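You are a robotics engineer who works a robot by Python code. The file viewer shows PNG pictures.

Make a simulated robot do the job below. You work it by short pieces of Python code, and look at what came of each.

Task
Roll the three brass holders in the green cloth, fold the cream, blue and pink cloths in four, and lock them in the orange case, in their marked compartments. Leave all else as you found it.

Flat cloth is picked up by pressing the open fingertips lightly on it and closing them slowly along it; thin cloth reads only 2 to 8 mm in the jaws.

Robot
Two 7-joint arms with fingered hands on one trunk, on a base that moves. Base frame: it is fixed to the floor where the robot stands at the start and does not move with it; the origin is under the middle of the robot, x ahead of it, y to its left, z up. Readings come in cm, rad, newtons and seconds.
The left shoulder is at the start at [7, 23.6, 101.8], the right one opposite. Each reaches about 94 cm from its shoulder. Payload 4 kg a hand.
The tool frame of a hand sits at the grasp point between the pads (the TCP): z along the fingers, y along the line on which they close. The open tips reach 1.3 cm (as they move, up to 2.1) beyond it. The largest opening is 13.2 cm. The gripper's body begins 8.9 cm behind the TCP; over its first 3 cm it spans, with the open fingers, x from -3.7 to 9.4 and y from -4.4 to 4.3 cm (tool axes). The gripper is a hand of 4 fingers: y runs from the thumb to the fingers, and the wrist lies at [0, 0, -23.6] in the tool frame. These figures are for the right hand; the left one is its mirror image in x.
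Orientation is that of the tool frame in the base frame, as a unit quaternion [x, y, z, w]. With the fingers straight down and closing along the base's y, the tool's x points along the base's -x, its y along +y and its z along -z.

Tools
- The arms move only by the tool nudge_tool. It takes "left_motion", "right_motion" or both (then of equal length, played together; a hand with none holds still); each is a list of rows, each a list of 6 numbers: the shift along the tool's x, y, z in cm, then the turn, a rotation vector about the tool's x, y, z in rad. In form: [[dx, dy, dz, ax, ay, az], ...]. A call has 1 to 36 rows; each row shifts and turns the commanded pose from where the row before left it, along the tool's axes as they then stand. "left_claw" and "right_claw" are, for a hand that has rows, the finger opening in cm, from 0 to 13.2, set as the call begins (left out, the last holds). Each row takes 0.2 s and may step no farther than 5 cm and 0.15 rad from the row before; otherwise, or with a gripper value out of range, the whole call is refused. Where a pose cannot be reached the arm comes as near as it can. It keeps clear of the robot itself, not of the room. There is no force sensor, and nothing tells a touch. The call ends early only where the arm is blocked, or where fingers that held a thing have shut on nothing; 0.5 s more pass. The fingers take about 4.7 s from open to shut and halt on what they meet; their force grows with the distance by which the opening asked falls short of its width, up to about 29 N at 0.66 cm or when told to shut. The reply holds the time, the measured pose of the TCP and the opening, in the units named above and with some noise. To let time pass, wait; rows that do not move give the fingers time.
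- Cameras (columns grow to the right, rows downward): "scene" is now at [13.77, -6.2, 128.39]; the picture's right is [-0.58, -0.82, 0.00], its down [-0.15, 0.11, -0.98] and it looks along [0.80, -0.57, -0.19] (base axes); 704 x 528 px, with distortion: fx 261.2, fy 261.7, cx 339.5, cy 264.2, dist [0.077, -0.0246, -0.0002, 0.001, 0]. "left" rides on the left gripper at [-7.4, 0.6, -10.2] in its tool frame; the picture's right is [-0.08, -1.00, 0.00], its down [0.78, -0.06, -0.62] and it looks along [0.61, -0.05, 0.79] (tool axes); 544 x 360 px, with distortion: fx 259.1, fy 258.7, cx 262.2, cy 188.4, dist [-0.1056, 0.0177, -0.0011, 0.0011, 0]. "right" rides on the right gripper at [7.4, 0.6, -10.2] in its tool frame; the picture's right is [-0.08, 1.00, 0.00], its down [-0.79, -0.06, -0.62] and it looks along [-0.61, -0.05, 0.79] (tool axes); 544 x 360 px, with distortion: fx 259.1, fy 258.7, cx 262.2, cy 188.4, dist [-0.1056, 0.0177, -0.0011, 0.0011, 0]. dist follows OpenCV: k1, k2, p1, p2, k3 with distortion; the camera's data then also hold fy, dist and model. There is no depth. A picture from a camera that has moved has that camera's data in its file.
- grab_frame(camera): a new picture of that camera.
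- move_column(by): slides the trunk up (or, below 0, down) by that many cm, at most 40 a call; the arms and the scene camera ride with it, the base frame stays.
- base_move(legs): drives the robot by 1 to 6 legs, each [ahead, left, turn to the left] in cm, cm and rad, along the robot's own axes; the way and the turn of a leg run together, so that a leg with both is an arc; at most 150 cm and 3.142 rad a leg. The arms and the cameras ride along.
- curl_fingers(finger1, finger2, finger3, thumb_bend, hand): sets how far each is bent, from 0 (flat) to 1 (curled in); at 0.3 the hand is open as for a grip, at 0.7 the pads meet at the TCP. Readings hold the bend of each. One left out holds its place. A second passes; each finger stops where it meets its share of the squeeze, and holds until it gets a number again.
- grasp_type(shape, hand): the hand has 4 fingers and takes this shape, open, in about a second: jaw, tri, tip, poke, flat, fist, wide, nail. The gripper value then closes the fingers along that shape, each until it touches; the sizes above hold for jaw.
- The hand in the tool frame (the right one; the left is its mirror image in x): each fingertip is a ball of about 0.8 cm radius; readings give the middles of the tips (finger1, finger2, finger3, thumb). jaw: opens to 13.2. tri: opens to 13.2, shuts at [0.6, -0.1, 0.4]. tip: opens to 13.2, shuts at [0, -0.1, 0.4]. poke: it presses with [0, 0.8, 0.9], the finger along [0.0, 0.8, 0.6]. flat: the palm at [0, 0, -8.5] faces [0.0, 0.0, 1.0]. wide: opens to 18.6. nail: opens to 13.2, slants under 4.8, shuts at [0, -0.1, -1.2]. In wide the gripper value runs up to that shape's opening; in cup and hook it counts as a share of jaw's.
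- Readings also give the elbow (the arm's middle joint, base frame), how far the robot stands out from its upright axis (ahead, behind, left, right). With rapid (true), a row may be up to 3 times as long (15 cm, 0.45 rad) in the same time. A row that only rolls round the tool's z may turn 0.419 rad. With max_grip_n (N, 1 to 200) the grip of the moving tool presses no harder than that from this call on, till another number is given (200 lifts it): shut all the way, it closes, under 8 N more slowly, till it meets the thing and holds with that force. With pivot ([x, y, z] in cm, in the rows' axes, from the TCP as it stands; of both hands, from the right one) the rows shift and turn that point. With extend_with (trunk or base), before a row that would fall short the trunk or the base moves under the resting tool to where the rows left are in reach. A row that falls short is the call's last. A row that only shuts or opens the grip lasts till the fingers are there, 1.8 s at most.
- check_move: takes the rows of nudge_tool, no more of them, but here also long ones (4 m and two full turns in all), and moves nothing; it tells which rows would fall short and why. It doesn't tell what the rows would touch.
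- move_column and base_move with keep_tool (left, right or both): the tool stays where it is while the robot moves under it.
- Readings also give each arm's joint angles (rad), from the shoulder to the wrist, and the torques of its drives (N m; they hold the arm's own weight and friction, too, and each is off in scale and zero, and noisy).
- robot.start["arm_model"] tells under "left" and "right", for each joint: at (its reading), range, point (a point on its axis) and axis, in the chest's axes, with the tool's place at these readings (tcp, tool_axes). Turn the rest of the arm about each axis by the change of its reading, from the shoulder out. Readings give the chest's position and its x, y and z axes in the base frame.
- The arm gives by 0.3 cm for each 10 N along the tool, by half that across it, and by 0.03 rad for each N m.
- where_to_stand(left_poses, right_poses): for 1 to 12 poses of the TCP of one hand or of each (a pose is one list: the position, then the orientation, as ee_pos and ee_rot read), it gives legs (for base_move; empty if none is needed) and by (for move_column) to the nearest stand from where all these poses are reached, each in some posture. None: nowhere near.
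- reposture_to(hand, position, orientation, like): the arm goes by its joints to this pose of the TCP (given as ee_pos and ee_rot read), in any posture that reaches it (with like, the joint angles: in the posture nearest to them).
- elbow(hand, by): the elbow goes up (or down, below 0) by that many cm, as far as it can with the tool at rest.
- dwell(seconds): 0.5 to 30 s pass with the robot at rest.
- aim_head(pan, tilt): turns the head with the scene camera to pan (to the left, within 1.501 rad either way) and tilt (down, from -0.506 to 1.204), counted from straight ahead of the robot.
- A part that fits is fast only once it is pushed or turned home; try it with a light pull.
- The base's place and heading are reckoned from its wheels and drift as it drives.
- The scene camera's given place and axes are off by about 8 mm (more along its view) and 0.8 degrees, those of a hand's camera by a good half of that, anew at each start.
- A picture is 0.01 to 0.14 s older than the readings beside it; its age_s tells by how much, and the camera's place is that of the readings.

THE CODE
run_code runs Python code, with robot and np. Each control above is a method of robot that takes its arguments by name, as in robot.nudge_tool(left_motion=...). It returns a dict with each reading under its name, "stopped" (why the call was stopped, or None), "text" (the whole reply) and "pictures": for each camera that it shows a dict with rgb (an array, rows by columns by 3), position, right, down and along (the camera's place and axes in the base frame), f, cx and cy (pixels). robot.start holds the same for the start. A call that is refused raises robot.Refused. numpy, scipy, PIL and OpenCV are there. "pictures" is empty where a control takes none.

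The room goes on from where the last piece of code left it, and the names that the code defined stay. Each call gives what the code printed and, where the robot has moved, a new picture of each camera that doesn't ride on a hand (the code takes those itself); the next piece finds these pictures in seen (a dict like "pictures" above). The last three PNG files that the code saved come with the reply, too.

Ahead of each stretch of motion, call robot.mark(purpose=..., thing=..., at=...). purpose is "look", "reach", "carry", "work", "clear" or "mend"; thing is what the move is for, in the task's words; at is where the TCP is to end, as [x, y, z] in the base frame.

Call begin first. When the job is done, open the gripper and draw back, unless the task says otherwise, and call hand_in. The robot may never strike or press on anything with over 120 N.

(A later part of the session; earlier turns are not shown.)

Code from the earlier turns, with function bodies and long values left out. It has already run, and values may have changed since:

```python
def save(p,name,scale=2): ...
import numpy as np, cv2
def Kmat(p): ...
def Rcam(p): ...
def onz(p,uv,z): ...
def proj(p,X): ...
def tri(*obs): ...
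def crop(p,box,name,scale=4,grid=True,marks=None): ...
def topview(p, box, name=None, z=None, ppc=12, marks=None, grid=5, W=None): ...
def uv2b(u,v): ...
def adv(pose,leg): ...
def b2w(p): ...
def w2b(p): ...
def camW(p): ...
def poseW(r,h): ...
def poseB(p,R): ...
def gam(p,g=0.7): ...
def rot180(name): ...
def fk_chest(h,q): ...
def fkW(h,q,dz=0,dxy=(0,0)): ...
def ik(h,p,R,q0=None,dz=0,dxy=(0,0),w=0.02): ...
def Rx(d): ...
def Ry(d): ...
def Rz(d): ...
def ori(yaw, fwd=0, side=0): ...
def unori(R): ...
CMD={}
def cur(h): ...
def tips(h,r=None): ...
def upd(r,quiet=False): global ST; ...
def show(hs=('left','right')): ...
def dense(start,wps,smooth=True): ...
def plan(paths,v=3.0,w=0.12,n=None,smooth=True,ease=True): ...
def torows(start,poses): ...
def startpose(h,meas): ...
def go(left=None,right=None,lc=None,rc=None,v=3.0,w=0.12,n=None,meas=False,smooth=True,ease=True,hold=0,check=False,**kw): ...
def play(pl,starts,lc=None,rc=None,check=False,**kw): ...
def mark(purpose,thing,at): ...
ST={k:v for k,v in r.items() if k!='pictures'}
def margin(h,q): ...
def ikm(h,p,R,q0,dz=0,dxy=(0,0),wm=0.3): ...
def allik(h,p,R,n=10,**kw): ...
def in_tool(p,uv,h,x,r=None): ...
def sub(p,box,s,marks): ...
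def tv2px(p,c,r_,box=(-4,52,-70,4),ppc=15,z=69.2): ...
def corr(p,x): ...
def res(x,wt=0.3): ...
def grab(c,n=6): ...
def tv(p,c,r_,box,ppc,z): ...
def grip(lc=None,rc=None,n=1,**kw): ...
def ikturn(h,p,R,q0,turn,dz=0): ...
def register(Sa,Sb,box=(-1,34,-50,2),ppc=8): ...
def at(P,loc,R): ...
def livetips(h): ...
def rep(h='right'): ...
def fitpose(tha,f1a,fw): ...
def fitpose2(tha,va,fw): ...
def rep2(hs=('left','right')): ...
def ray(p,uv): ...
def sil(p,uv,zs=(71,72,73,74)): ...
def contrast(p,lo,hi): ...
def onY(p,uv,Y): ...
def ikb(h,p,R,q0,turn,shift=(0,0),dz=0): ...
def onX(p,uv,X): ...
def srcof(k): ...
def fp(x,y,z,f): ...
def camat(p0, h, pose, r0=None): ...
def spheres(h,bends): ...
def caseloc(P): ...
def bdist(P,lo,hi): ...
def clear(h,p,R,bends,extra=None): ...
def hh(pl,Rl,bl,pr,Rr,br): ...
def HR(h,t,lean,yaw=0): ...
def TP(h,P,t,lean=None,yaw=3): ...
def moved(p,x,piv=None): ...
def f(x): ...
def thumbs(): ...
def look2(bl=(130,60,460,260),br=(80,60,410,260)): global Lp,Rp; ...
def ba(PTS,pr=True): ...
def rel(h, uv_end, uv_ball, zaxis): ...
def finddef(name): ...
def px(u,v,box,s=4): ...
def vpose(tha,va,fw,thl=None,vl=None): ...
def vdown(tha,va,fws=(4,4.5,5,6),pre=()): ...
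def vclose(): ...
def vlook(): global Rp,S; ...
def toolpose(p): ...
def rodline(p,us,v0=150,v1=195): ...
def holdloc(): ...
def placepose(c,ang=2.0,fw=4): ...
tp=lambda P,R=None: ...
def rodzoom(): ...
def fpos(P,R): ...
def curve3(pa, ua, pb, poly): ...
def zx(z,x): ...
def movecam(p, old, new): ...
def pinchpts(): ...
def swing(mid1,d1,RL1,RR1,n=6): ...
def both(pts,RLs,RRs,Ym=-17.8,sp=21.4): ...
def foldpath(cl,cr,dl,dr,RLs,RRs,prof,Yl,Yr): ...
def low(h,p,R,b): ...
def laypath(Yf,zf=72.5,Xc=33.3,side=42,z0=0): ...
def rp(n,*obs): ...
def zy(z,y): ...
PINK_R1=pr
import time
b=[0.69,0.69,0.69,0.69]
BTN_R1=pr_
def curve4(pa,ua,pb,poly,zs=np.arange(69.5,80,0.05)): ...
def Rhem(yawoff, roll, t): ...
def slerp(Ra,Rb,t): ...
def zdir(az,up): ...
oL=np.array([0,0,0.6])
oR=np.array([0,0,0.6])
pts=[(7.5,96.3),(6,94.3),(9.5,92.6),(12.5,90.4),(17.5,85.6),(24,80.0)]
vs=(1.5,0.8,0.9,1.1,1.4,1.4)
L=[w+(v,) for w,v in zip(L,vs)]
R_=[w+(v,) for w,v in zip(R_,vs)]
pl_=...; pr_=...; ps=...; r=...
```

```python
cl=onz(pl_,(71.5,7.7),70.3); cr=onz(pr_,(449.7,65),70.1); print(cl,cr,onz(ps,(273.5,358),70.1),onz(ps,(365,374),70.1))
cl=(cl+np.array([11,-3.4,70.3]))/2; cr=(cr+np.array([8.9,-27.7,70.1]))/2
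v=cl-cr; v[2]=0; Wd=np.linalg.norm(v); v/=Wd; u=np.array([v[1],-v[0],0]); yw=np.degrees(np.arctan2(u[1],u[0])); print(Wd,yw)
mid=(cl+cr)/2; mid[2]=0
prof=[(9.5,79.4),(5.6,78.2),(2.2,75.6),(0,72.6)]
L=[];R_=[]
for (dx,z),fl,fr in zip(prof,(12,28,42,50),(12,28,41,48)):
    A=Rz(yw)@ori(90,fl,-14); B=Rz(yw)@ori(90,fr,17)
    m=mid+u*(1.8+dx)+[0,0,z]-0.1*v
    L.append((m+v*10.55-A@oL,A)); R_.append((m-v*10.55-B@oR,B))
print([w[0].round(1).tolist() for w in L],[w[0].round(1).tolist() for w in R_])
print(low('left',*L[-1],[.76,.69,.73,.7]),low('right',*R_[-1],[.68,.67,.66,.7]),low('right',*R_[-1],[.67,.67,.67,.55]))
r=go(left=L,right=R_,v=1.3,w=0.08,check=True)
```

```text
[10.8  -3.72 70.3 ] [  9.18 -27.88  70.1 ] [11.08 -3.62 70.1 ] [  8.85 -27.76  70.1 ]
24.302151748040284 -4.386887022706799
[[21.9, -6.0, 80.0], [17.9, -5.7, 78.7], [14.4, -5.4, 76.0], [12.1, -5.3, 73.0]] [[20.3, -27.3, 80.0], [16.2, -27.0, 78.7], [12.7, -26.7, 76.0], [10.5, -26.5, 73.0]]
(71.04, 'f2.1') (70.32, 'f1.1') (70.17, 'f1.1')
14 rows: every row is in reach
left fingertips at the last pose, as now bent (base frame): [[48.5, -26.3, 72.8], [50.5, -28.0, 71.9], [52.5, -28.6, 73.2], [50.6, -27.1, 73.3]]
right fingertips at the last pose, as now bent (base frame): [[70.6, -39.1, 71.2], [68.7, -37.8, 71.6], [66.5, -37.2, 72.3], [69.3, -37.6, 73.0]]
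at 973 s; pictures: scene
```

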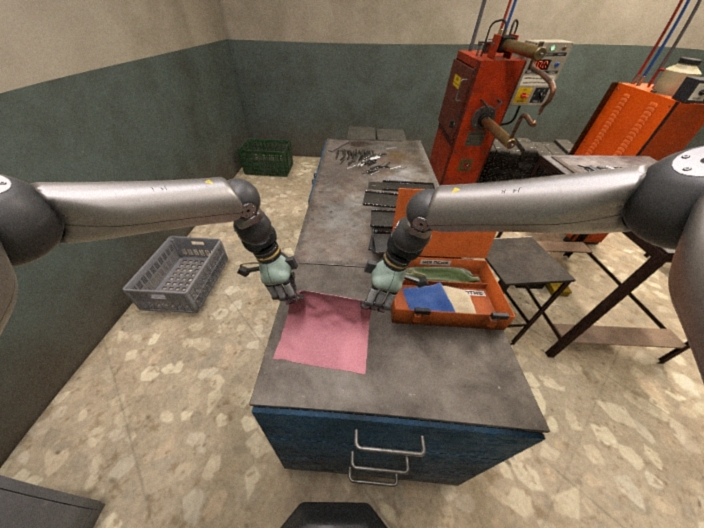

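```python
R_[-1]=(R_[-1][0]+np.array([-0.1,0,0.35]),R_[-1][1]); L[-1]=(L[-1][0]+np.array([0,0,0.15]),L[-1][1])
r=go(left=L,right=R_,v=1.3,w=0.08,check=True)
if 'every row' in r['text']:
    mark('work','pink cloth',L[-1][0])
    r=go(left=L,right=R_,v=1.3,w=0.08,hold=1); show()
    pl_=grab('left',3); ps=grab('scene',8); pr_=grab('right',3)
    topview(gam(ps),(0,32,-36,0),'a.png',ppc=28,z=70.3,grid=2); save(gam(pl_),'b.png'); save(gam(pr_),'c.png')
```

```text
14 rows: every row is in reach
left fingertips at the last pose, as now bent (base frame): [[48.5, -26.3, 72.9], [50.5, -28.0, 72.0], [52.5, -28.6, 73.4], [50.6, -27.1, 73.4]]
right fingertips at the last pose, as now bent (base frame): [[70.5, -39.2, 71.5], [68.6, -37.9, 72.0], [66.5, -37.3, 72.6], [69.2, -37.7, 73.4]]
left [12.05 -5.27 73.05] [ 83.9  48.8 -18.7] w 0.0 q [1.171, 0.983, -2.155, 2.194, 0.431, -0.881, -1.562] tau [12.29, 3.26, 6.18, 3.54, 1.49, 0.22, -0.02]
   tips [[12.84, -2.99, 72.85], [11.93, -5.56, 71.9], [12.33, -7.58, 73.29], [12.87, -5.25, 73.41]] bend [0.76, 0.69, 0.73, 0.7]
right [ 10.5  -26.58  73.38] [83.8 49.1 11.7] w 1.18 q [1.611, -0.155, -2.477, 2.117, -1.473, -1.108, 1.342] tau [15.34, -0.3, 4.21, 1.44, -1.04, -0.22, -0.08]
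   tips [[9.99, -28.49, 71.6], [10.37, -26.18, 72.09], [10.07, -23.93, 72.64], [10.8, -26.59, 73.4]] bend [0.68, 0.67, 0.66, 0.7]
t 976.7 chest z 115.71
at 977 s; pictures: scene, a.png, b.png, c.png
```

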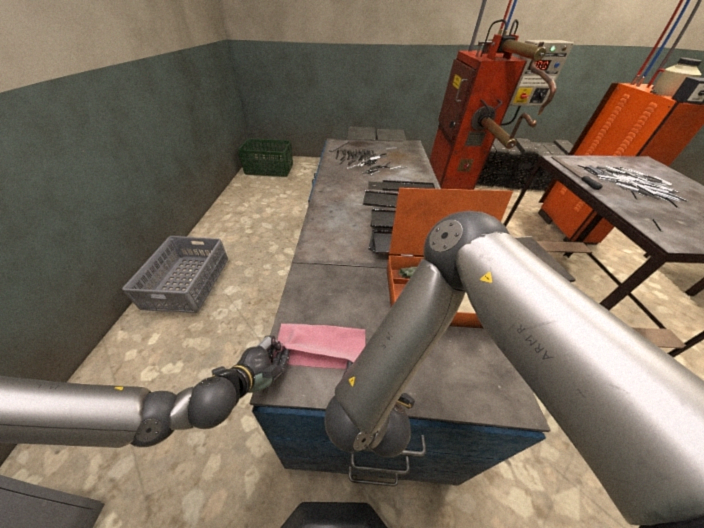

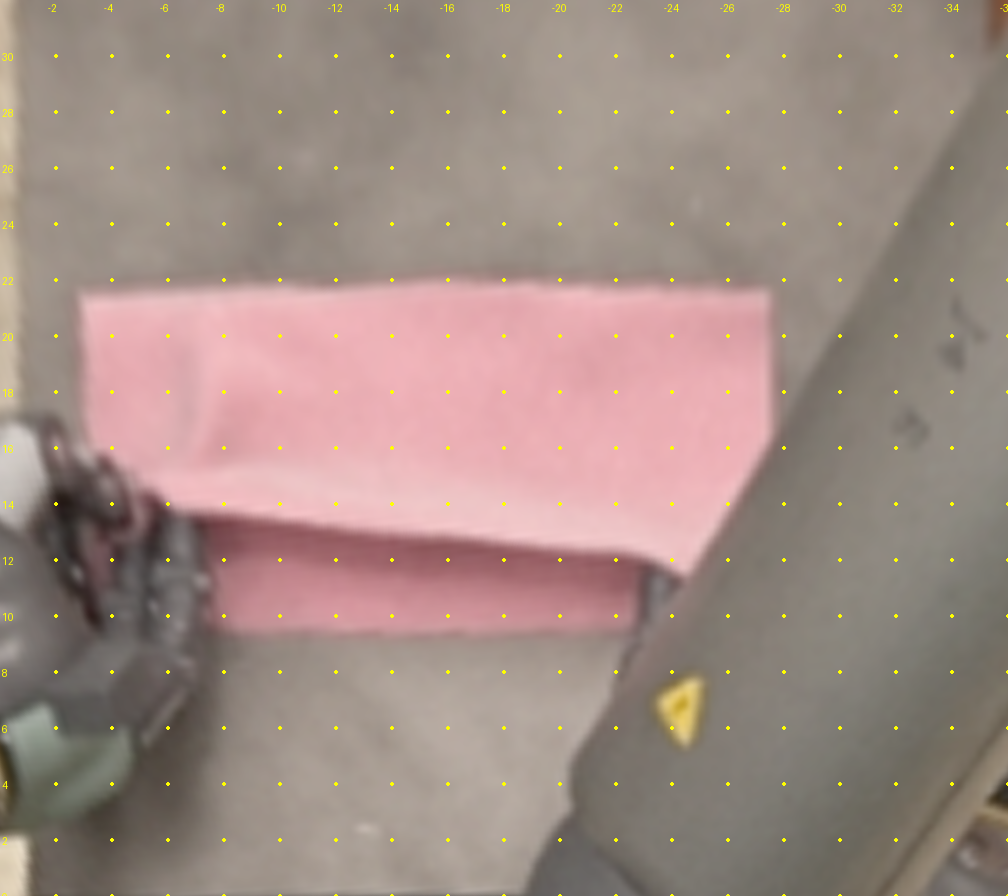

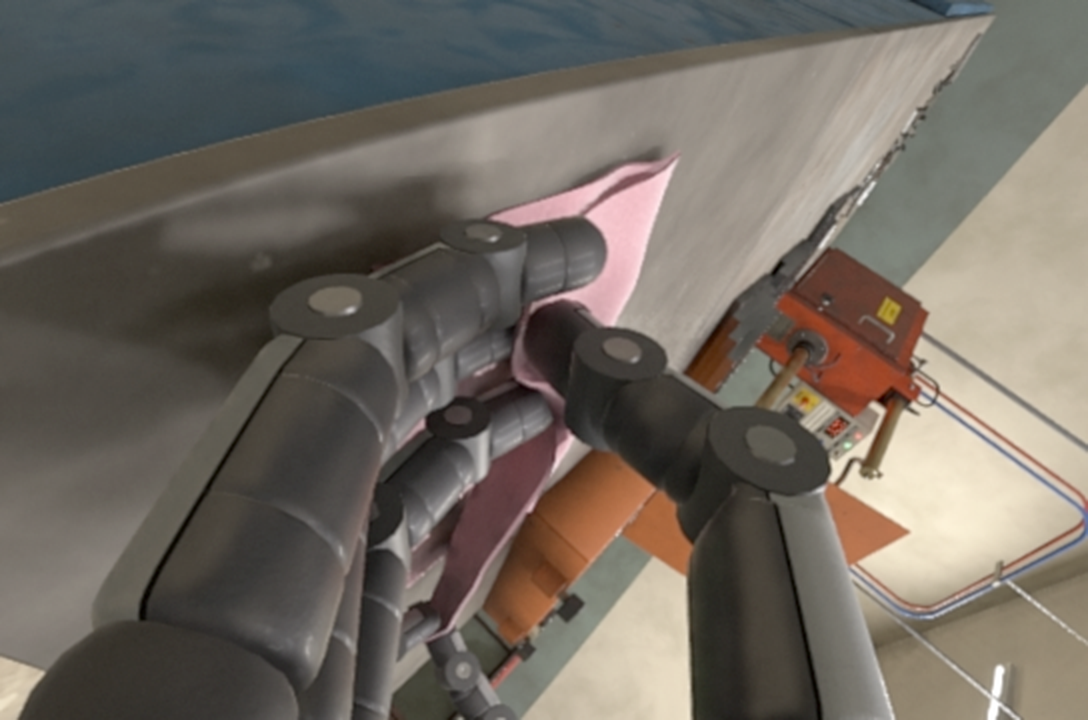

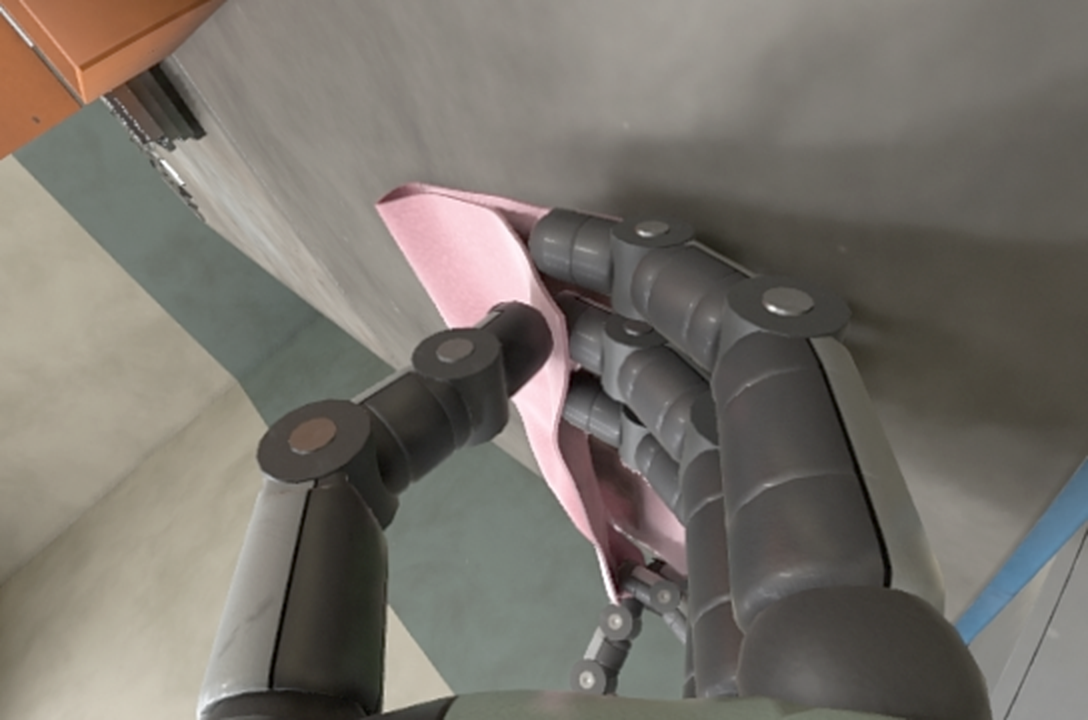

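```python
pL,RL_=CMD['left']; pR,RR_=CMD['right']
mark('work','pink cloth',pL+[-1.3,0.4,0])
r=go(left=[(pL+np.array([-1.3,0.4,0]),RL_,0.6)],right=[(pR+np.array([0.1,0.2,0]),RR_,0.6)])
pL,RL_=CMD['left']; pR,RR_=CMD['right']
mark('clear','pink cloth',pL+[-4.5,0,0.3])
upd(robot.curl_fingers(finger1=0.68,finger2=0.67,finger3=0.67,thumb_bend=0.55,hand='left'))
upd(robot.curl_fingers(finger1=0.68,finger2=0.67,finger3=0.66,thumb_bend=0.55,hand='right'))
L=[(pL+np.array([-4.0,0,0.4]),ori(86,46,-16),1.2),((5,-4,77),ori(88,40,-18)),((10,0,85),ori(90,24,-28))]
R_=[(pR+np.array([-3.5,0,0.2]),ori(84,42,15),1.2),((6.5,-27,77),ori(78,32,16)),((11,-21,81.5),ori(42,12,8))]
L.append(((12,4,88),ori(90,20,-35))); R_.append(((15,-15.5,80),ori(0,0,0)))
r=go(left=L,right=R_,v=2.8,w=0.13,check=True)
if 'every row' in r['text']:
    r=go(left=L[:1],right=R_[:1],ease=False,n=4)
    mark('reach','pink cloth',(15.3,-15.4,71.2))
    r=go(left=L[1:],right=R_[1:],v=2.8,w=0.13,lc=6,rc=6.4); show()
    pl_=grab('left',6); ps=grab('scene',8); pr_=grab('right',4)
    topview(gam(pr_),(4,28,-36,0),'a.png',ppc=28,z=70.3,grid=2); save(gam(pl_),'b.png'); save(gam(pr_),'c.png')
```

```text
18 rows: every row is in reach
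left fingertips at the last pose, as now bent (base frame): [[40.1, -24.5, 85.9], [41.9, -25.5, 87.1], [43.6, -26.2, 88.4], [42.7, -21.1, 88.6]]
right fingertips at the last pose, as now bent (base frame): [[58.8, -31.0, 79.4], [59.6, -28.8, 79.3], [60.3, -26.7, 79.4], [62.9, -30.3, 79.5]]
left [11.96  4.03 87.97] [ 90.   20.1 -35.3] w 5.89 q [1.735, 1.368, -1.88, 2.108, -0.766, 0.178, -0.757] tau [11.94, -2.25, 10.31, 0.04, 1.47, 0.17, 0.08]
   tips [[8.53, 4.83, 85.2], [8.7, 2.95, 86.48], [8.71, 1.13, 87.82], [15.83, 4.58, 88.77]] bend [0.52, 0.52, 0.52, 0.52]
right [ 15.01 -15.46  79.9 ] [ 0.2  0.2 -0.4] w 6.34 q [1.756, -0.009, -1.991, 1.442, -1.178, 0.229, 1.527] tau [21.33, 1.15, 7.53, -1.6, 0.13, 0.01, -0.12]
   tips [[12.71, -11.45, 79.33], [14.94, -11.49, 79.37], [17.27, -11.39, 79.46], [15.01, -19.46, 79.51]] bend [0.51, 0.51, 0.51, 0.51]
t 985.6 chest z 116.05
at 986 s; pictures: scene, a.png, b.png, c.png
```

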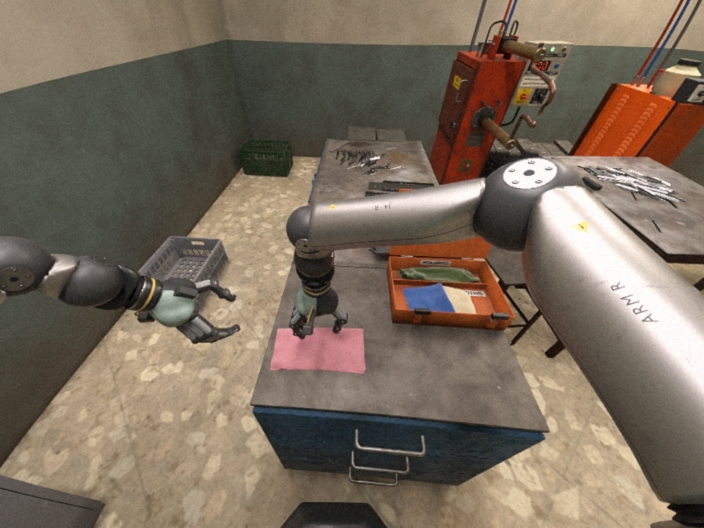

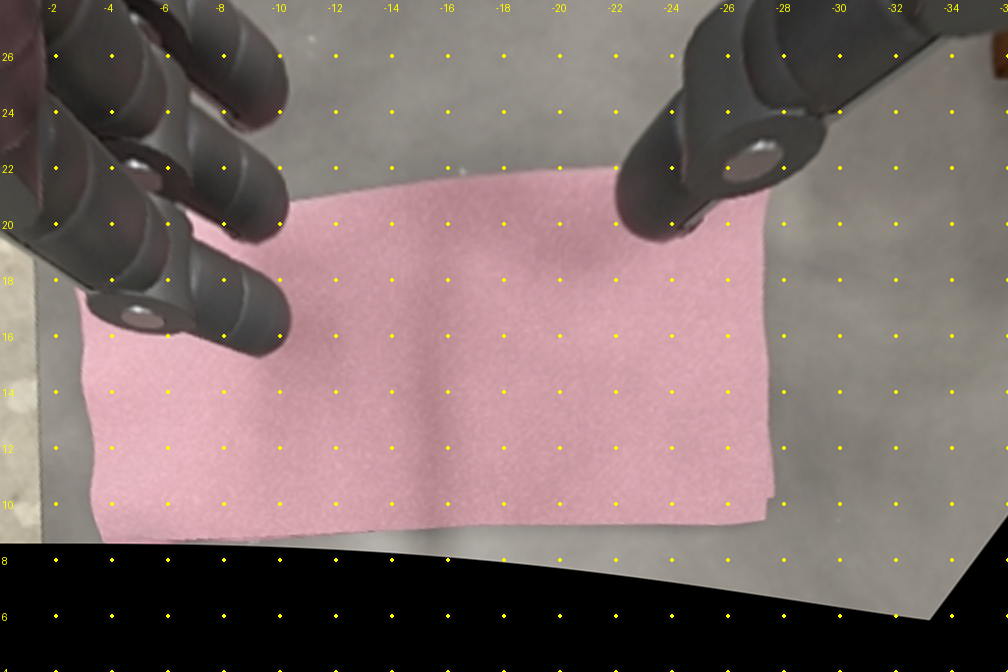

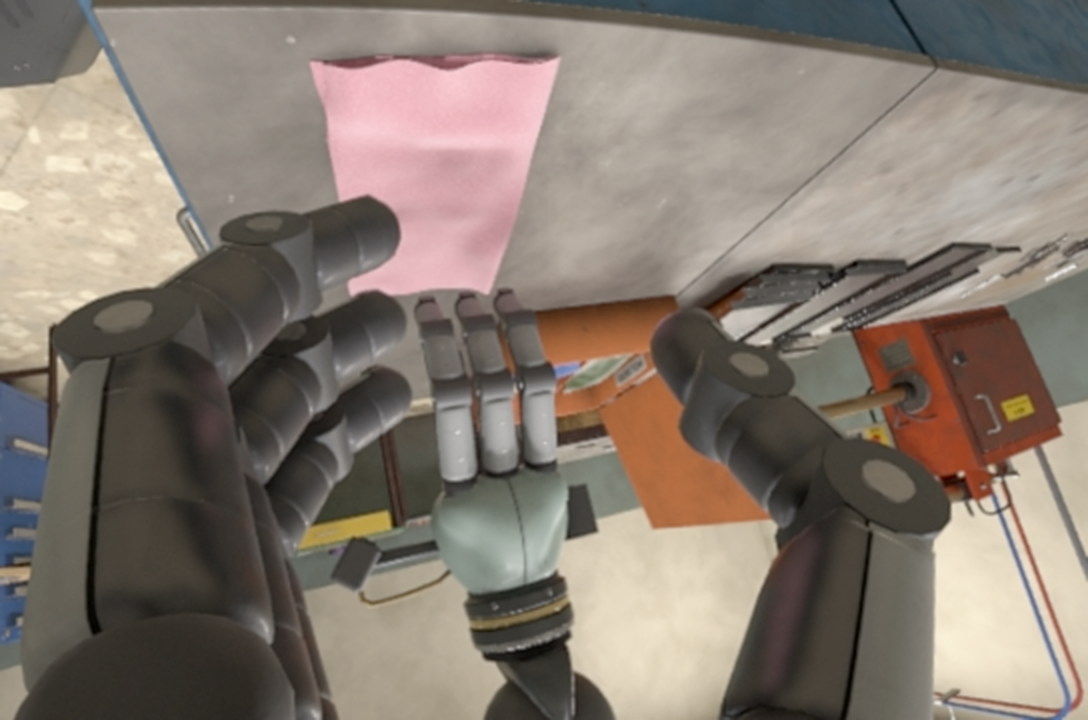

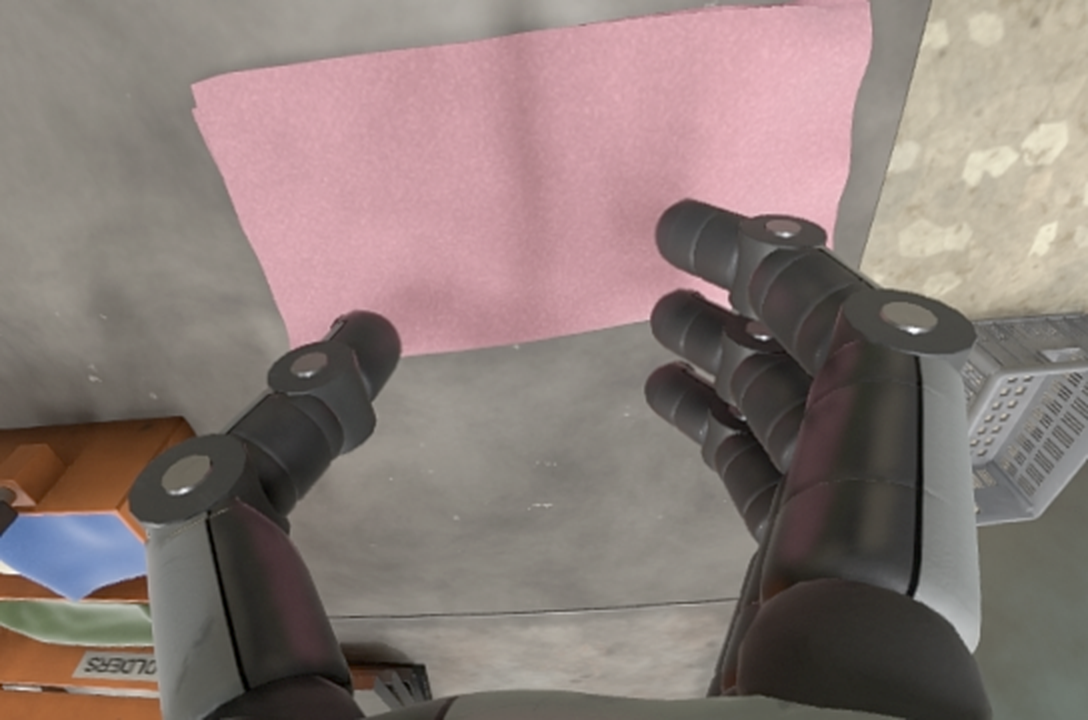

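```python
topview(gam(PINK_R1),(0,24,-32,0),'a.png',ppc=28,z=70.3,grid=2,marks=[np.array([12.72,-15.75,70.3])])
topview(contrast(gam(ps),40,200),(2,26,-32,0),'b.png',ppc=28,z=70.3,grid=2,marks=[np.array([15.2,-15.35,70.3])])
for uv in [(96,42),(145,174),(434,10),(417,115)]: print(np.round(onz(pr_,uv,70.3),2))
for uv in [(97.5,49),(163,168),(438,10),(433,118)]: print(np.round(onz(PINK_R1,uv,70.3),2))
```

```text
[  9.44 -27.24  70.3 ]
[ 21.2  -27.48  70.3 ]
[ 9.2  -3.56 70.3 ]
[16.86 -2.83 70.3 ]
[  9.09 -28.95  70.3 ]
[ 19.81 -27.05  70.3 ]
[ 8.38 -4.86 70.3 ]
[16.37 -2.92 70.3 ]
at 986 s; pictures: a.png, b.png
```

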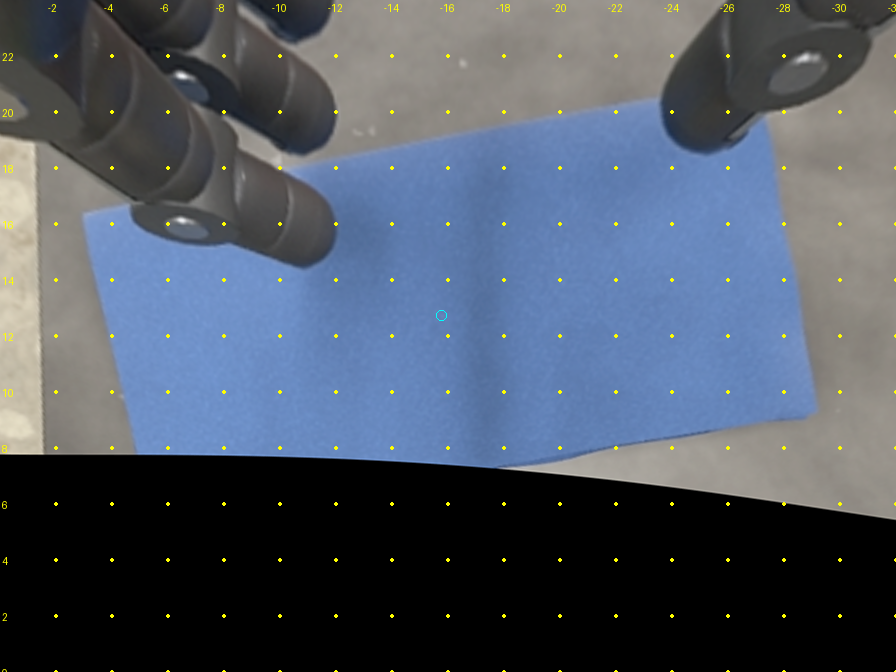

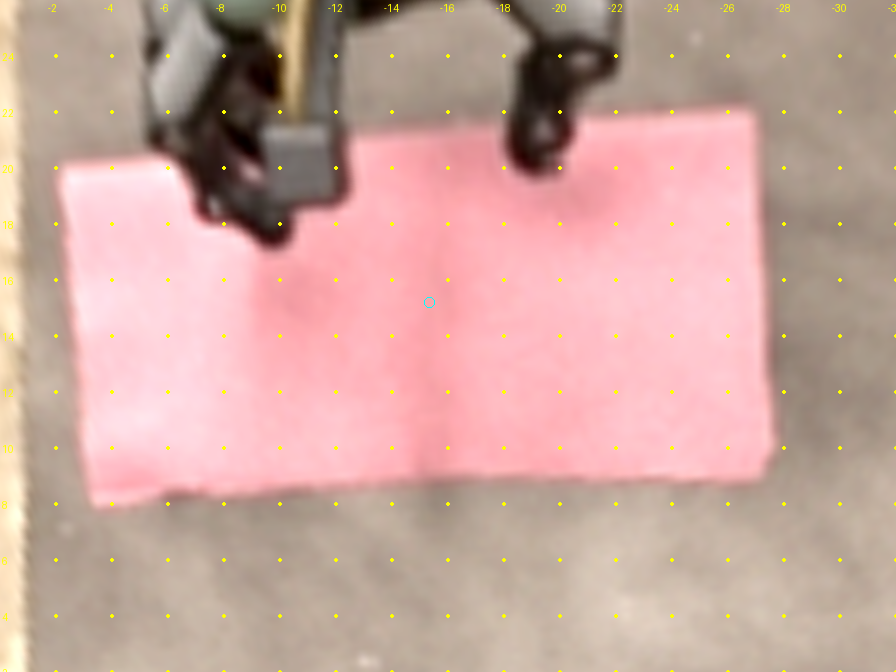

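```python
RT=ori(3.5,0,1.0); G=np.array([15.25,-14.95,71.15])
mark('reach','pink cloth',G)
r=go(right=[(G+[0,0,2.0],RT,2.2),(G,RT,0.6)],hold=1); rep('right')
mark('work','pink cloth',G)
r=go(right=[(G+[0,0,-0.03],RT)],rc=0,n=1,hold=14,max_grip_n=15); rep('right'); print(ST['right_bend'])
ps=grab('scene',6); pr_=grab('right',4); pl_=grab('left',3)
save(gam(pl_,0.8),'b.png'); save(gam(pr_,0.8),'c.png')
```

```text
cmd z 71.15 meas [ 15.3  -14.89  71.34] [3.7 0.1 0.9] tau [18.21, -0.33, 5.3, -0.7, 0.24, -0.15, -0.08] tips z [70.85 70.9  70.99 70.89]
cmd z 71.12 meas [ 15.35 -14.91  71.39] [3.7 0.2 0.8] tau [16.79, -0.2, 4.91, -0.95, 0.3, -0.17, -0.13] tips z [70.99 70.83 71.04 71.06]
[0.74, 0.71, 0.75, 0.67]
at 994 s; pictures: scene, b.png, c.png
```

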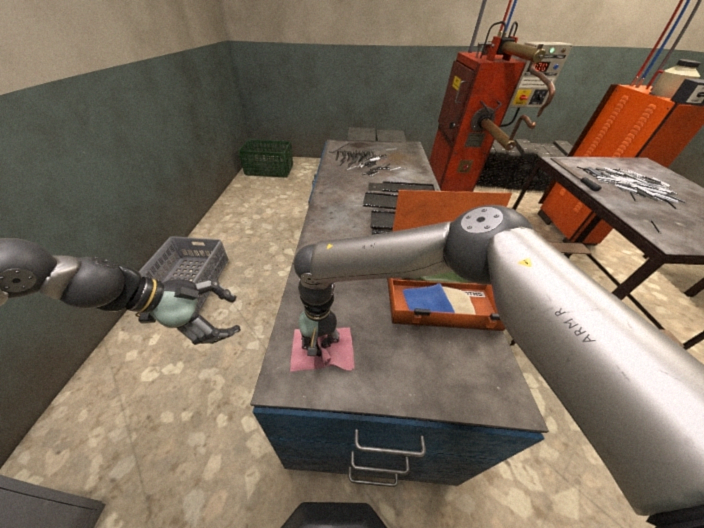

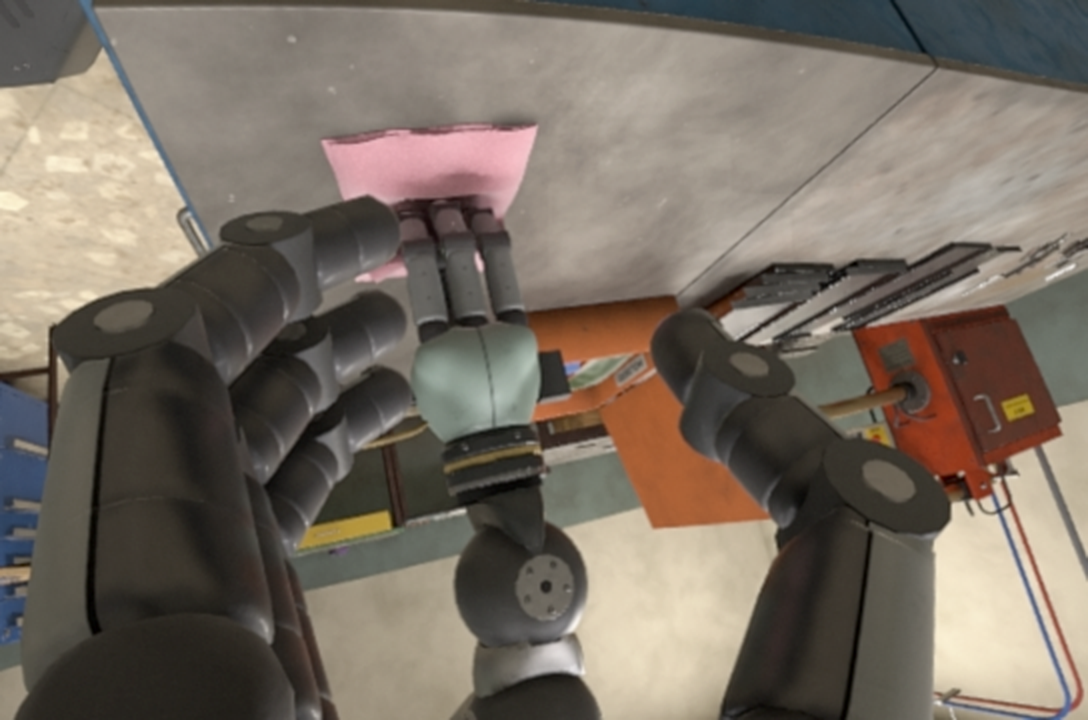

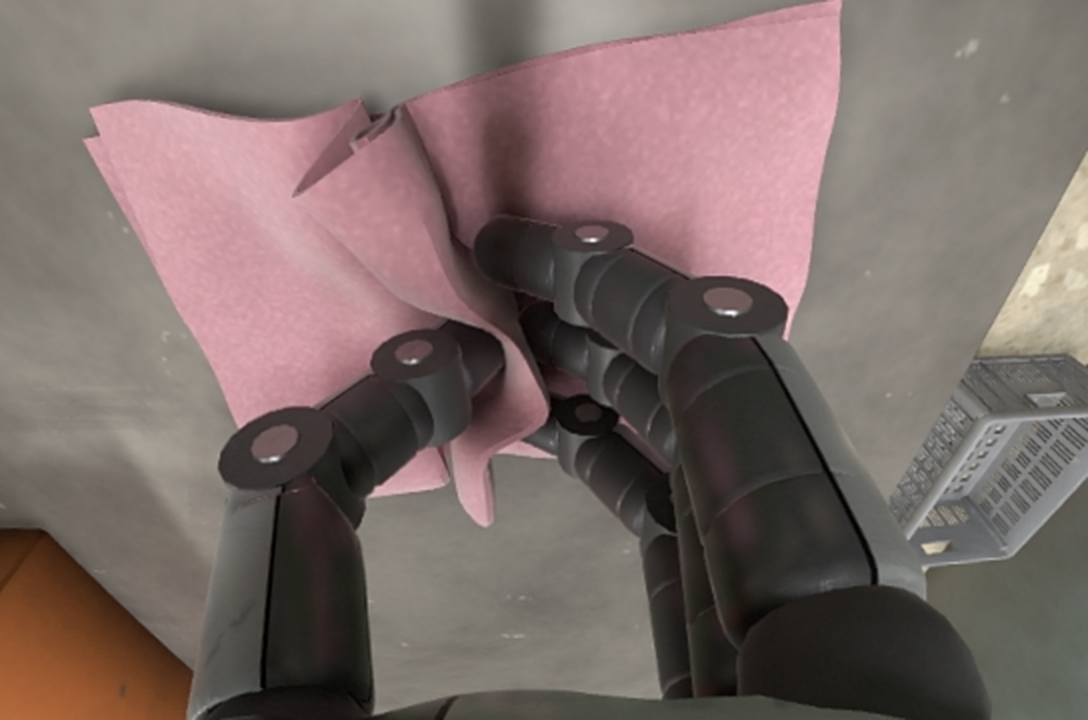

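```python
p0=np.array([15.25,-14.95,71.12])
path=[(p0+[0,0,4],ori(3.5,0,1),1.0),(p0+[0.3,-0.3,11],ori(3.5,0,1),1.6),(np.array([17,-18,87.5]),ori(3,0,0),2.0)]
r=go(right=path,check=True); assert 'every row' in r['text']
mark('carry','pink cloth',path[-1][0])
r=go(right=path)
r=robot.curl_fingers(finger1=0.68,finger3=0.68,hand='right'); upd(r); rep2(); print(r['right_bend'])
time.sleep(2)
ps=grab('scene',4); pl_=grab('left',3); pr_=grab('right',3)
save(pr_,'r.png',2); save(pl_,'l.png',2); crop(ps,(290,250,400,380),'s.png',7)
```

```text
13 rows: every row is in reach
right fingertips at the last pose, as now bent (base frame): [[63.2, -30.8, 87.0], [63.2, -28.3, 86.8], [65.0, -26.5, 87.1], [65.0, -29.0, 87.1]]
left cmd z 88.00 meas [11.96  4.03 87.98] [ 90.   20.2 -35.1] w 5.89 tau [12.61, -2.59, 10.24, 0.03, 1.37, 0.3, 0.07] tips z [85.2  86.48 87.82 88.79]
right cmd z 87.50 meas [ 17.   -17.92  87.45] [ 3.1 -0.  -0.3] w 1.57 tau [20.71, 1.6, 7.86, -2.66, 0.03, -0.03, -0.1] tips z [86.97 86.72 86.97 87.28]
[0.69, 0.7, 0.69, 0.69]
at 1000 s; pictures: scene, r.png, l.png, s.png
```

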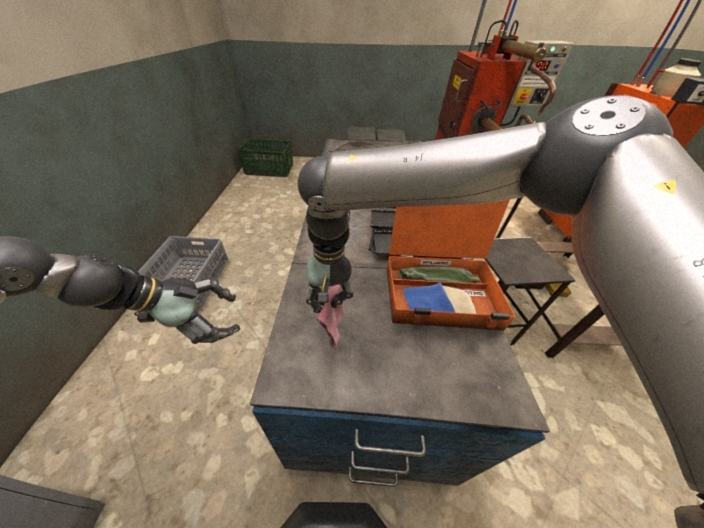

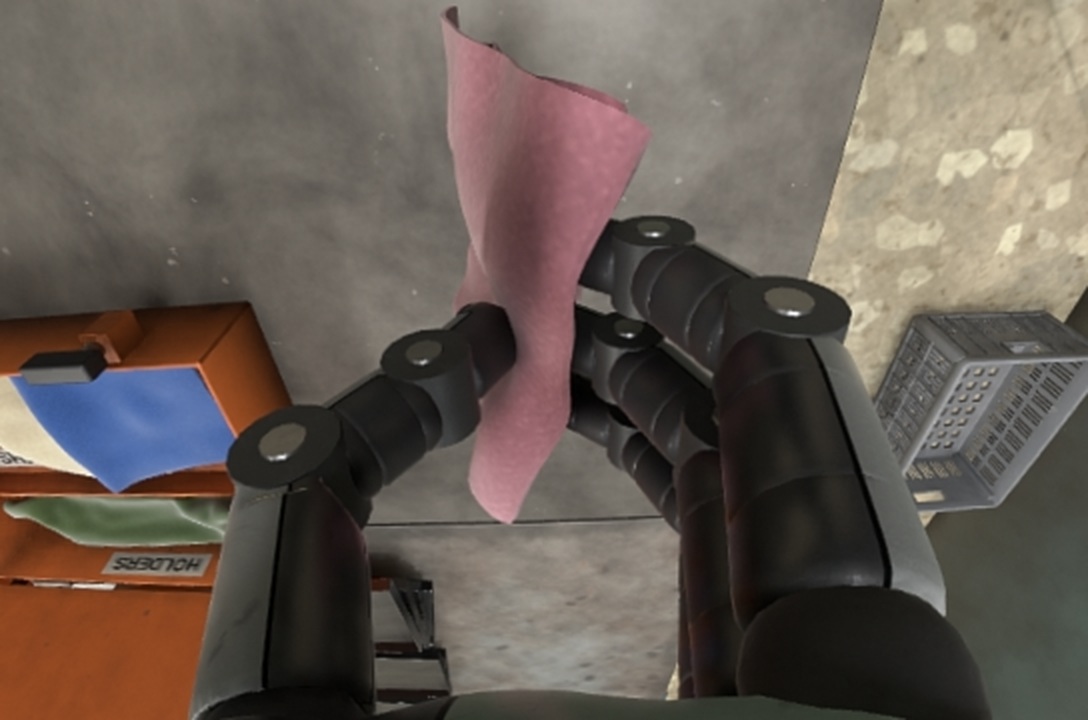

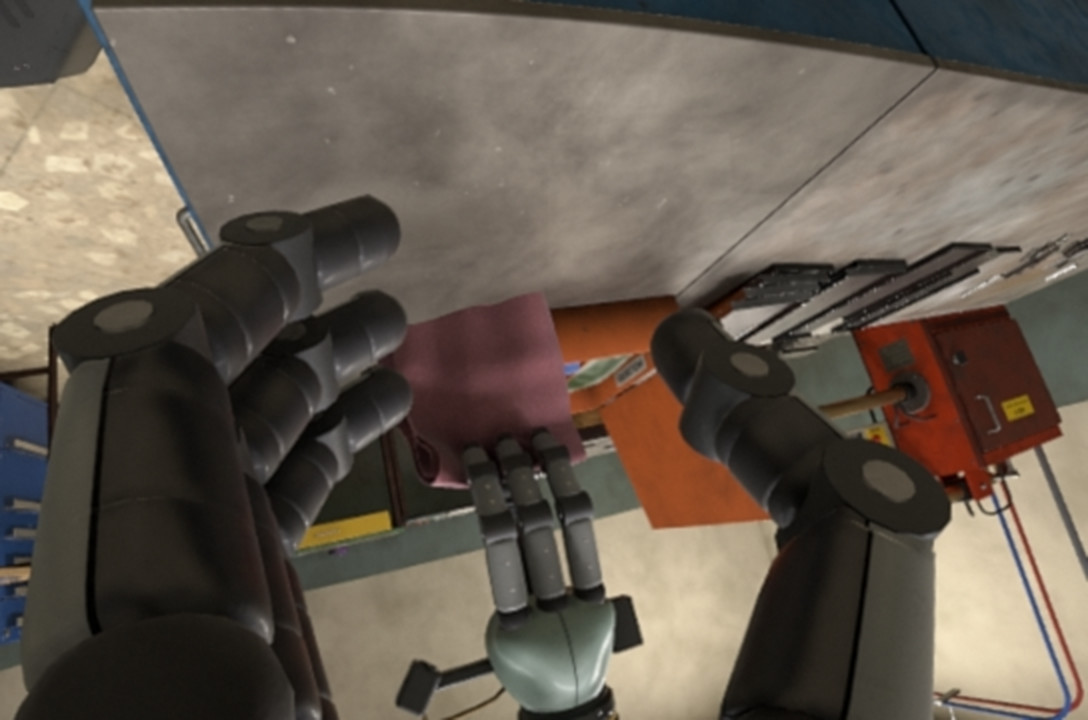

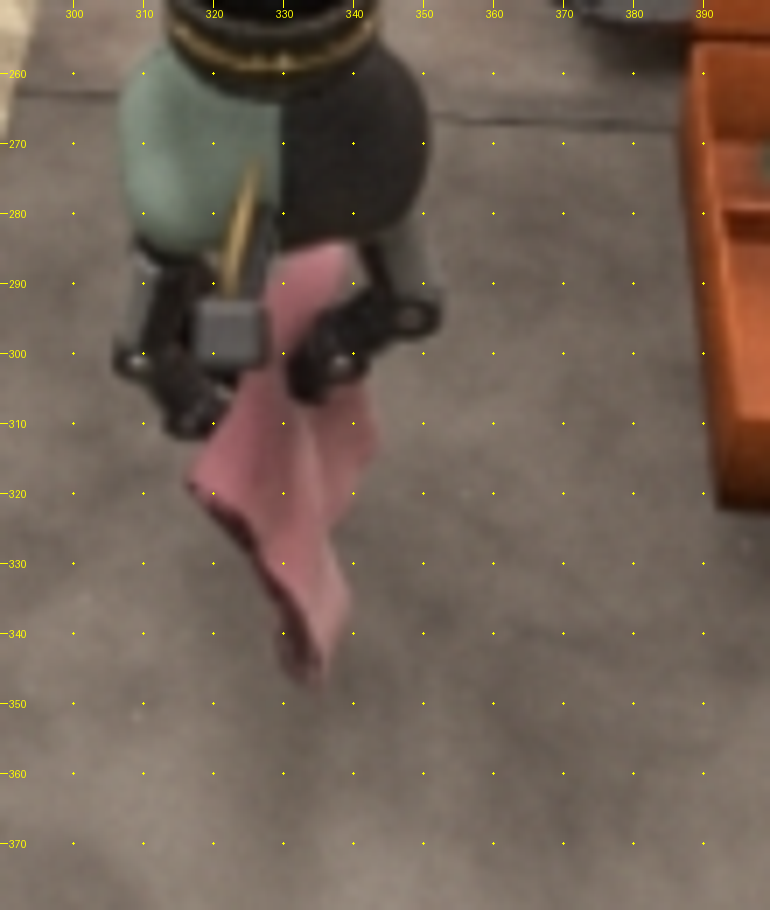

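```python
crop(gam(pl_,0.7),(185,130,310,260),'l.png',8)
crop(pr_,(0,150,135,300),'r.png',7)
crop(ps,(385,250,520,335),'s.png',8)
print('near-bottom',tri((pr_,(224,4)),(ps,(335,348))))
print('near-top',tri((pr_,(326,66)),(ps,(316,318))))
print('far-bottom',tri((pl_,(271,146)),(ps,(343.5,312))))
print('far-top',tri((pl_,(292,229)),(pr_,(254,261))))
print('blue far right',tri((pr_,(58,246)),(ps,(440,283.5))))
print('blue near right',tri((BTN_R1,(194,77.5)),(ps,(455,313))))
```

```text
near-bottom (array([ 10.22, -20.05,  79.24]), [2.9, 0.8])
near-top (array([ 12.15, -15.51,  87.82]), [1.0, 0.2])
far-bottom (array([ 23.68, -21.08,  75.05]), [0.0, 0.0])
far-top (array([ 22.36, -18.57,  88.99]), [0.7, 1.8])
blue far right (array([ 39.74, -51.39,  73.43]), [3.4, 1.7])
blue near right (array([ 29.01, -54.26,  71.59]), [0.7, 0.2])
at 1000 s; pictures: l.png, r.png, s.png
```

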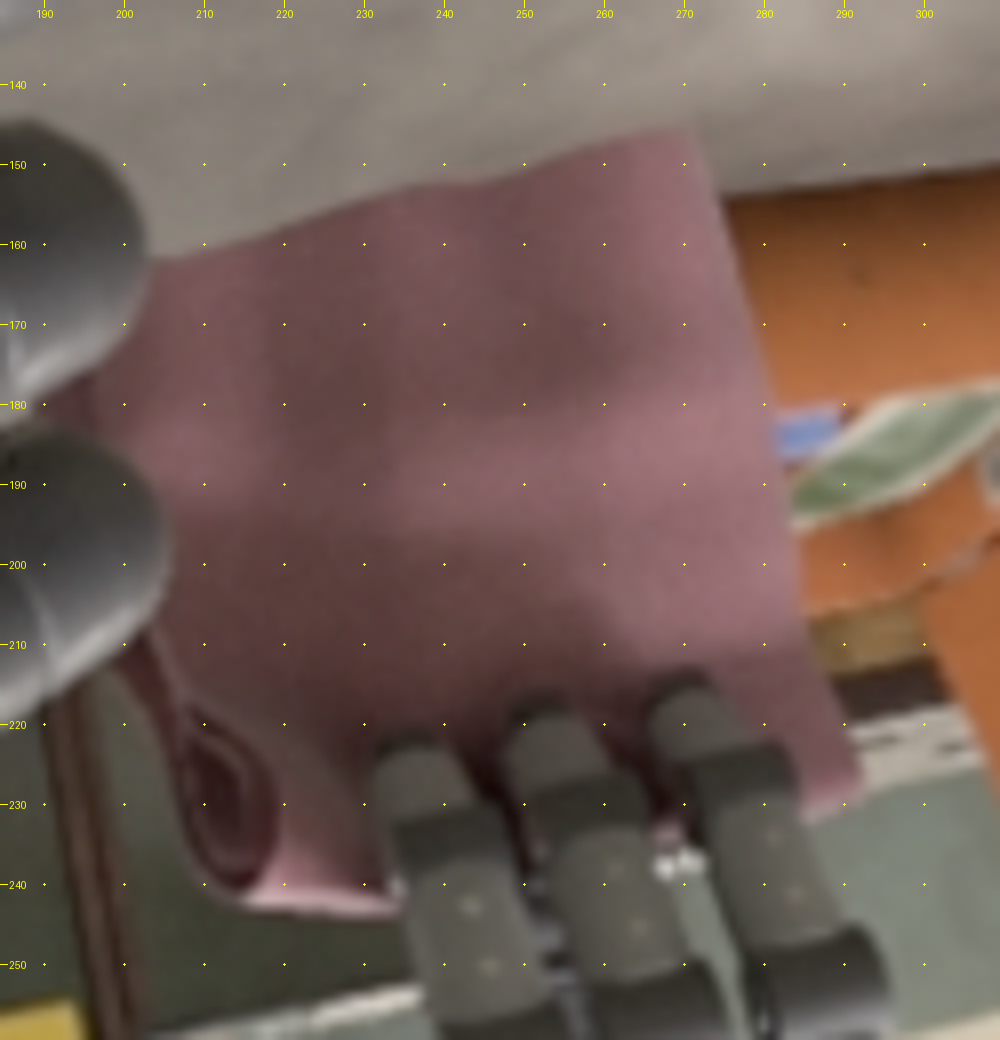

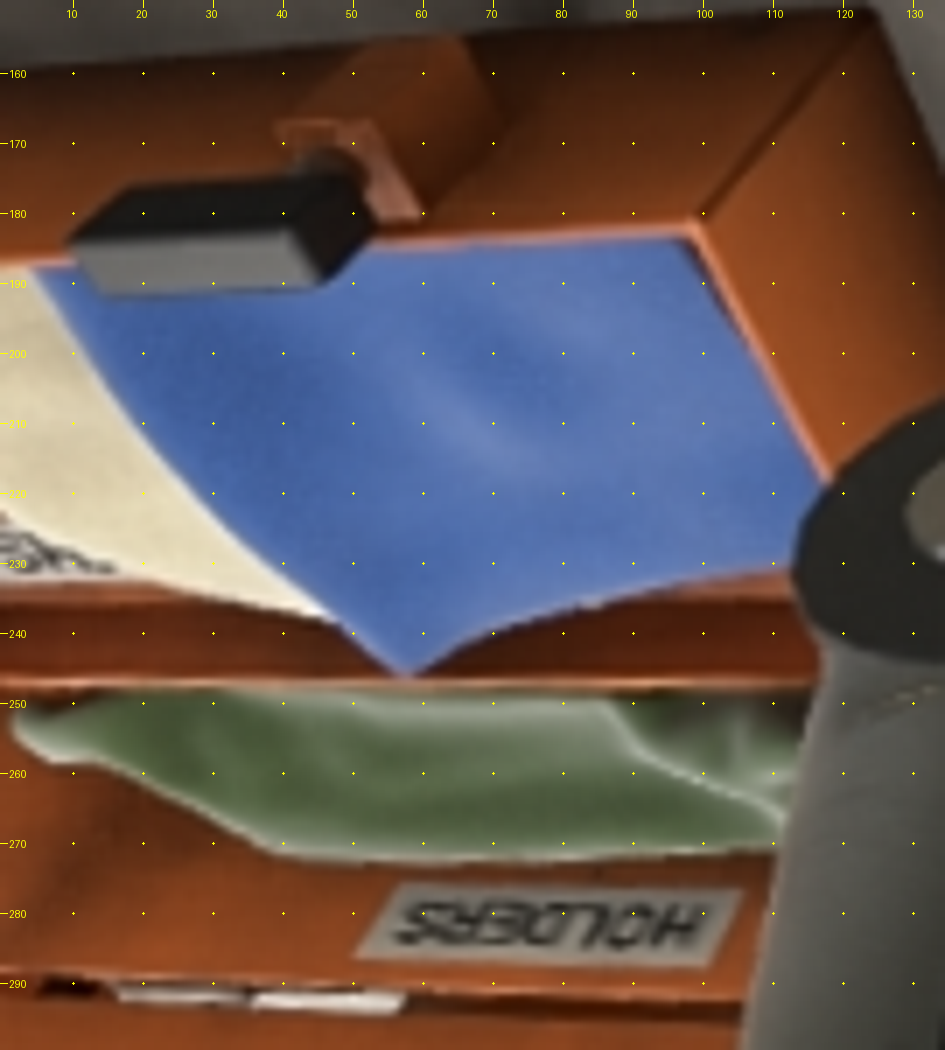

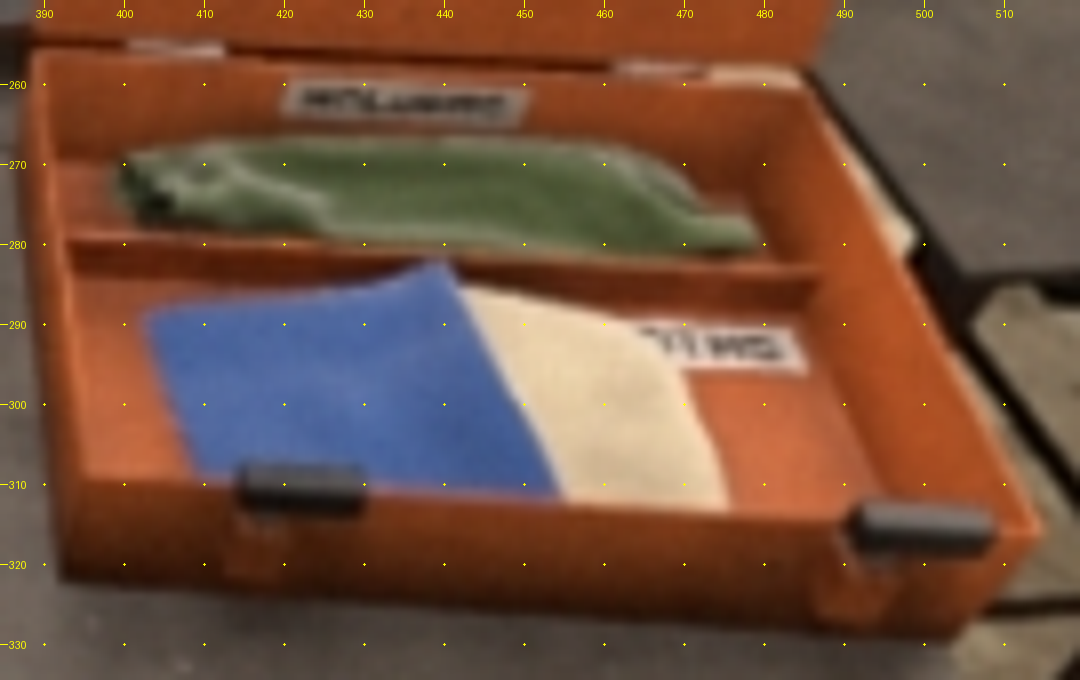

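```python
print(onY(pl_,(271,146),-19),onY(pl_,(271,146),-20.5))
path=[(np.array([28,-28,89.8]),ori(2.5,3,0)),(np.array([33,-42,89.8]),ori(2.3,4,-2)),(np.array([33.3,-57,89]),ori(2.3,5,-6)),(np.array([33.5,-60.8,82]),ori(2.3,5,-8),1.2)]
for w in path: print(clear('right',w[0],w[1],b))
for p,s in [((33.5,-61,80),-10),((33.4,-58.5,78.6),-18),((33.3,-56.6,76.7),-27),((33.2,-55.3,74.9),-34)]:
    print(clear('right',np.array(p),ori(2.3,4,s),[.66,.66,.66,.48]),low('right',np.array(p),ori(2.3,4,s),[.66,.66,.66,.48]))
r=go(right=path+[(np.array([33.2,-55.3,74.9]),ori(2.3,4,-34)),(np.array([33.2,-50,76]),ori(2.3,4,-30))],check=True,v=2.2); assert 'every row' in r['text']
mark('carry','pink cloth',path[-1][0])
r=go(right=path,v=2.2); rep2()
time.sleep(2)
ps=grab('scene',4); pr_=grab('right',3)
save(pr_,'r.png',2); crop(ps,(400,230,540,340),'s.png',7)
```

```text
[ 22.78 -19.    76.01] [ 23.43 -20.5   75.32]
{'div': (20.1, 'f3.2'), 'back': (21.5, 'f3.2'), 'lw': (13.7, 'f4.2'), 'rw': (38.4, 'f4.0'), 'front': (14.1, 'f4.2'), 'lid': (18.6, 'f3.2')}
{'div': (16.4, 'f3.2'), 'back': (16.6, 'f3.2'), 'lw': (12.7, 'f1.2'), 'rw': (26.0, 'f4.1'), 'front': (12.8, 'f1.2'), 'lid': (14.3, 'f3.2')}
{'div': (15.7, 'f3.2'), 'back': (16.2, 'f3.2'), 'lw': (21.8, 'f1.1'), 'rw': (14.3, 'f4.2'), 'front': (11.9, 'f1.2'), 'lid': (14.4, 'f3.2')}
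{'div': (9.2, 'f3.2'), 'back': (12.2, 'f3.2'), 'lw': (21.2, 'f1.0'), 'rw': (6.6, 'f4.2'), 'front': (6.1, 'f1.2'), 'lid': (12.8, 'f3.2')}
{'div': (7.5, 'f3.2'), 'back': (11.5, 'f3.2'), 'lw': (20.1, 'f1.0'), 'rw': (3.2, 'f4.2'), 'front': (4.9, 'f1.2'), 'lid': (12.3, 'f3.2')} (78.36, 'f1.2')
{'div': (6.3, 'f3.2'), 'back': (11.3, 'f3.2'), 'lw': (16.8, 'f3.0'), 'rw': (4.2, 'f4.2'), 'front': (4.5, 'f1.2'), 'lid': (11.9, 'f3.2')} (76.82, 'f1.2')
{'div': (5.1, 'f3.2'), 'back': (11.2, 'f3.1'), 'lw': (13.8, 'palm'), 'rw': (5.6, 'f4.2'), 'front': (4.0, 'f1.1'), 'lid': (9.0, 'f1.2')} (74.78, 'f1.2')
{'div': (4.5, 'f3.2'), 'back': (11.2, 'f3.1'), 'lw': (10.4, 'palm'), 'rw': (7.0, 'f4.2'), 'front': (3.7, 'f1.0'), 'lid': (9.0, 'f1.0')} (72.89, 'f1.2')
35 rows: every row is in reach
right fingertips at the last pose, as now bent (base frame): [[98.3, -28.5, 75.0], [99.4, -26.4, 75.1], [99.9, -24.2, 75.1], [100.6, -26.9, 76.4]]
left cmd z 88.00 meas [11.98  3.96 87.99] [ 90.   20.2 -35.1] w 5.89 tau [12.91, -2.49, 9.82, -0.17, 1.38, 0.28, -0.01] tips z [85.21 86.49 87.83 88.8 ]
right cmd z 82.00 meas [ 33.62 -60.72  82.1 ] [ 2.5  4.9 -8.2] w 1.63 tau [23.41, -2.61, 6.07, -2.94, 0.05, -0.15, -0.12] tips z [81.29 81.27 81.55 82.07]
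at 1007 s; pictures: scene, r.png, s.png
```

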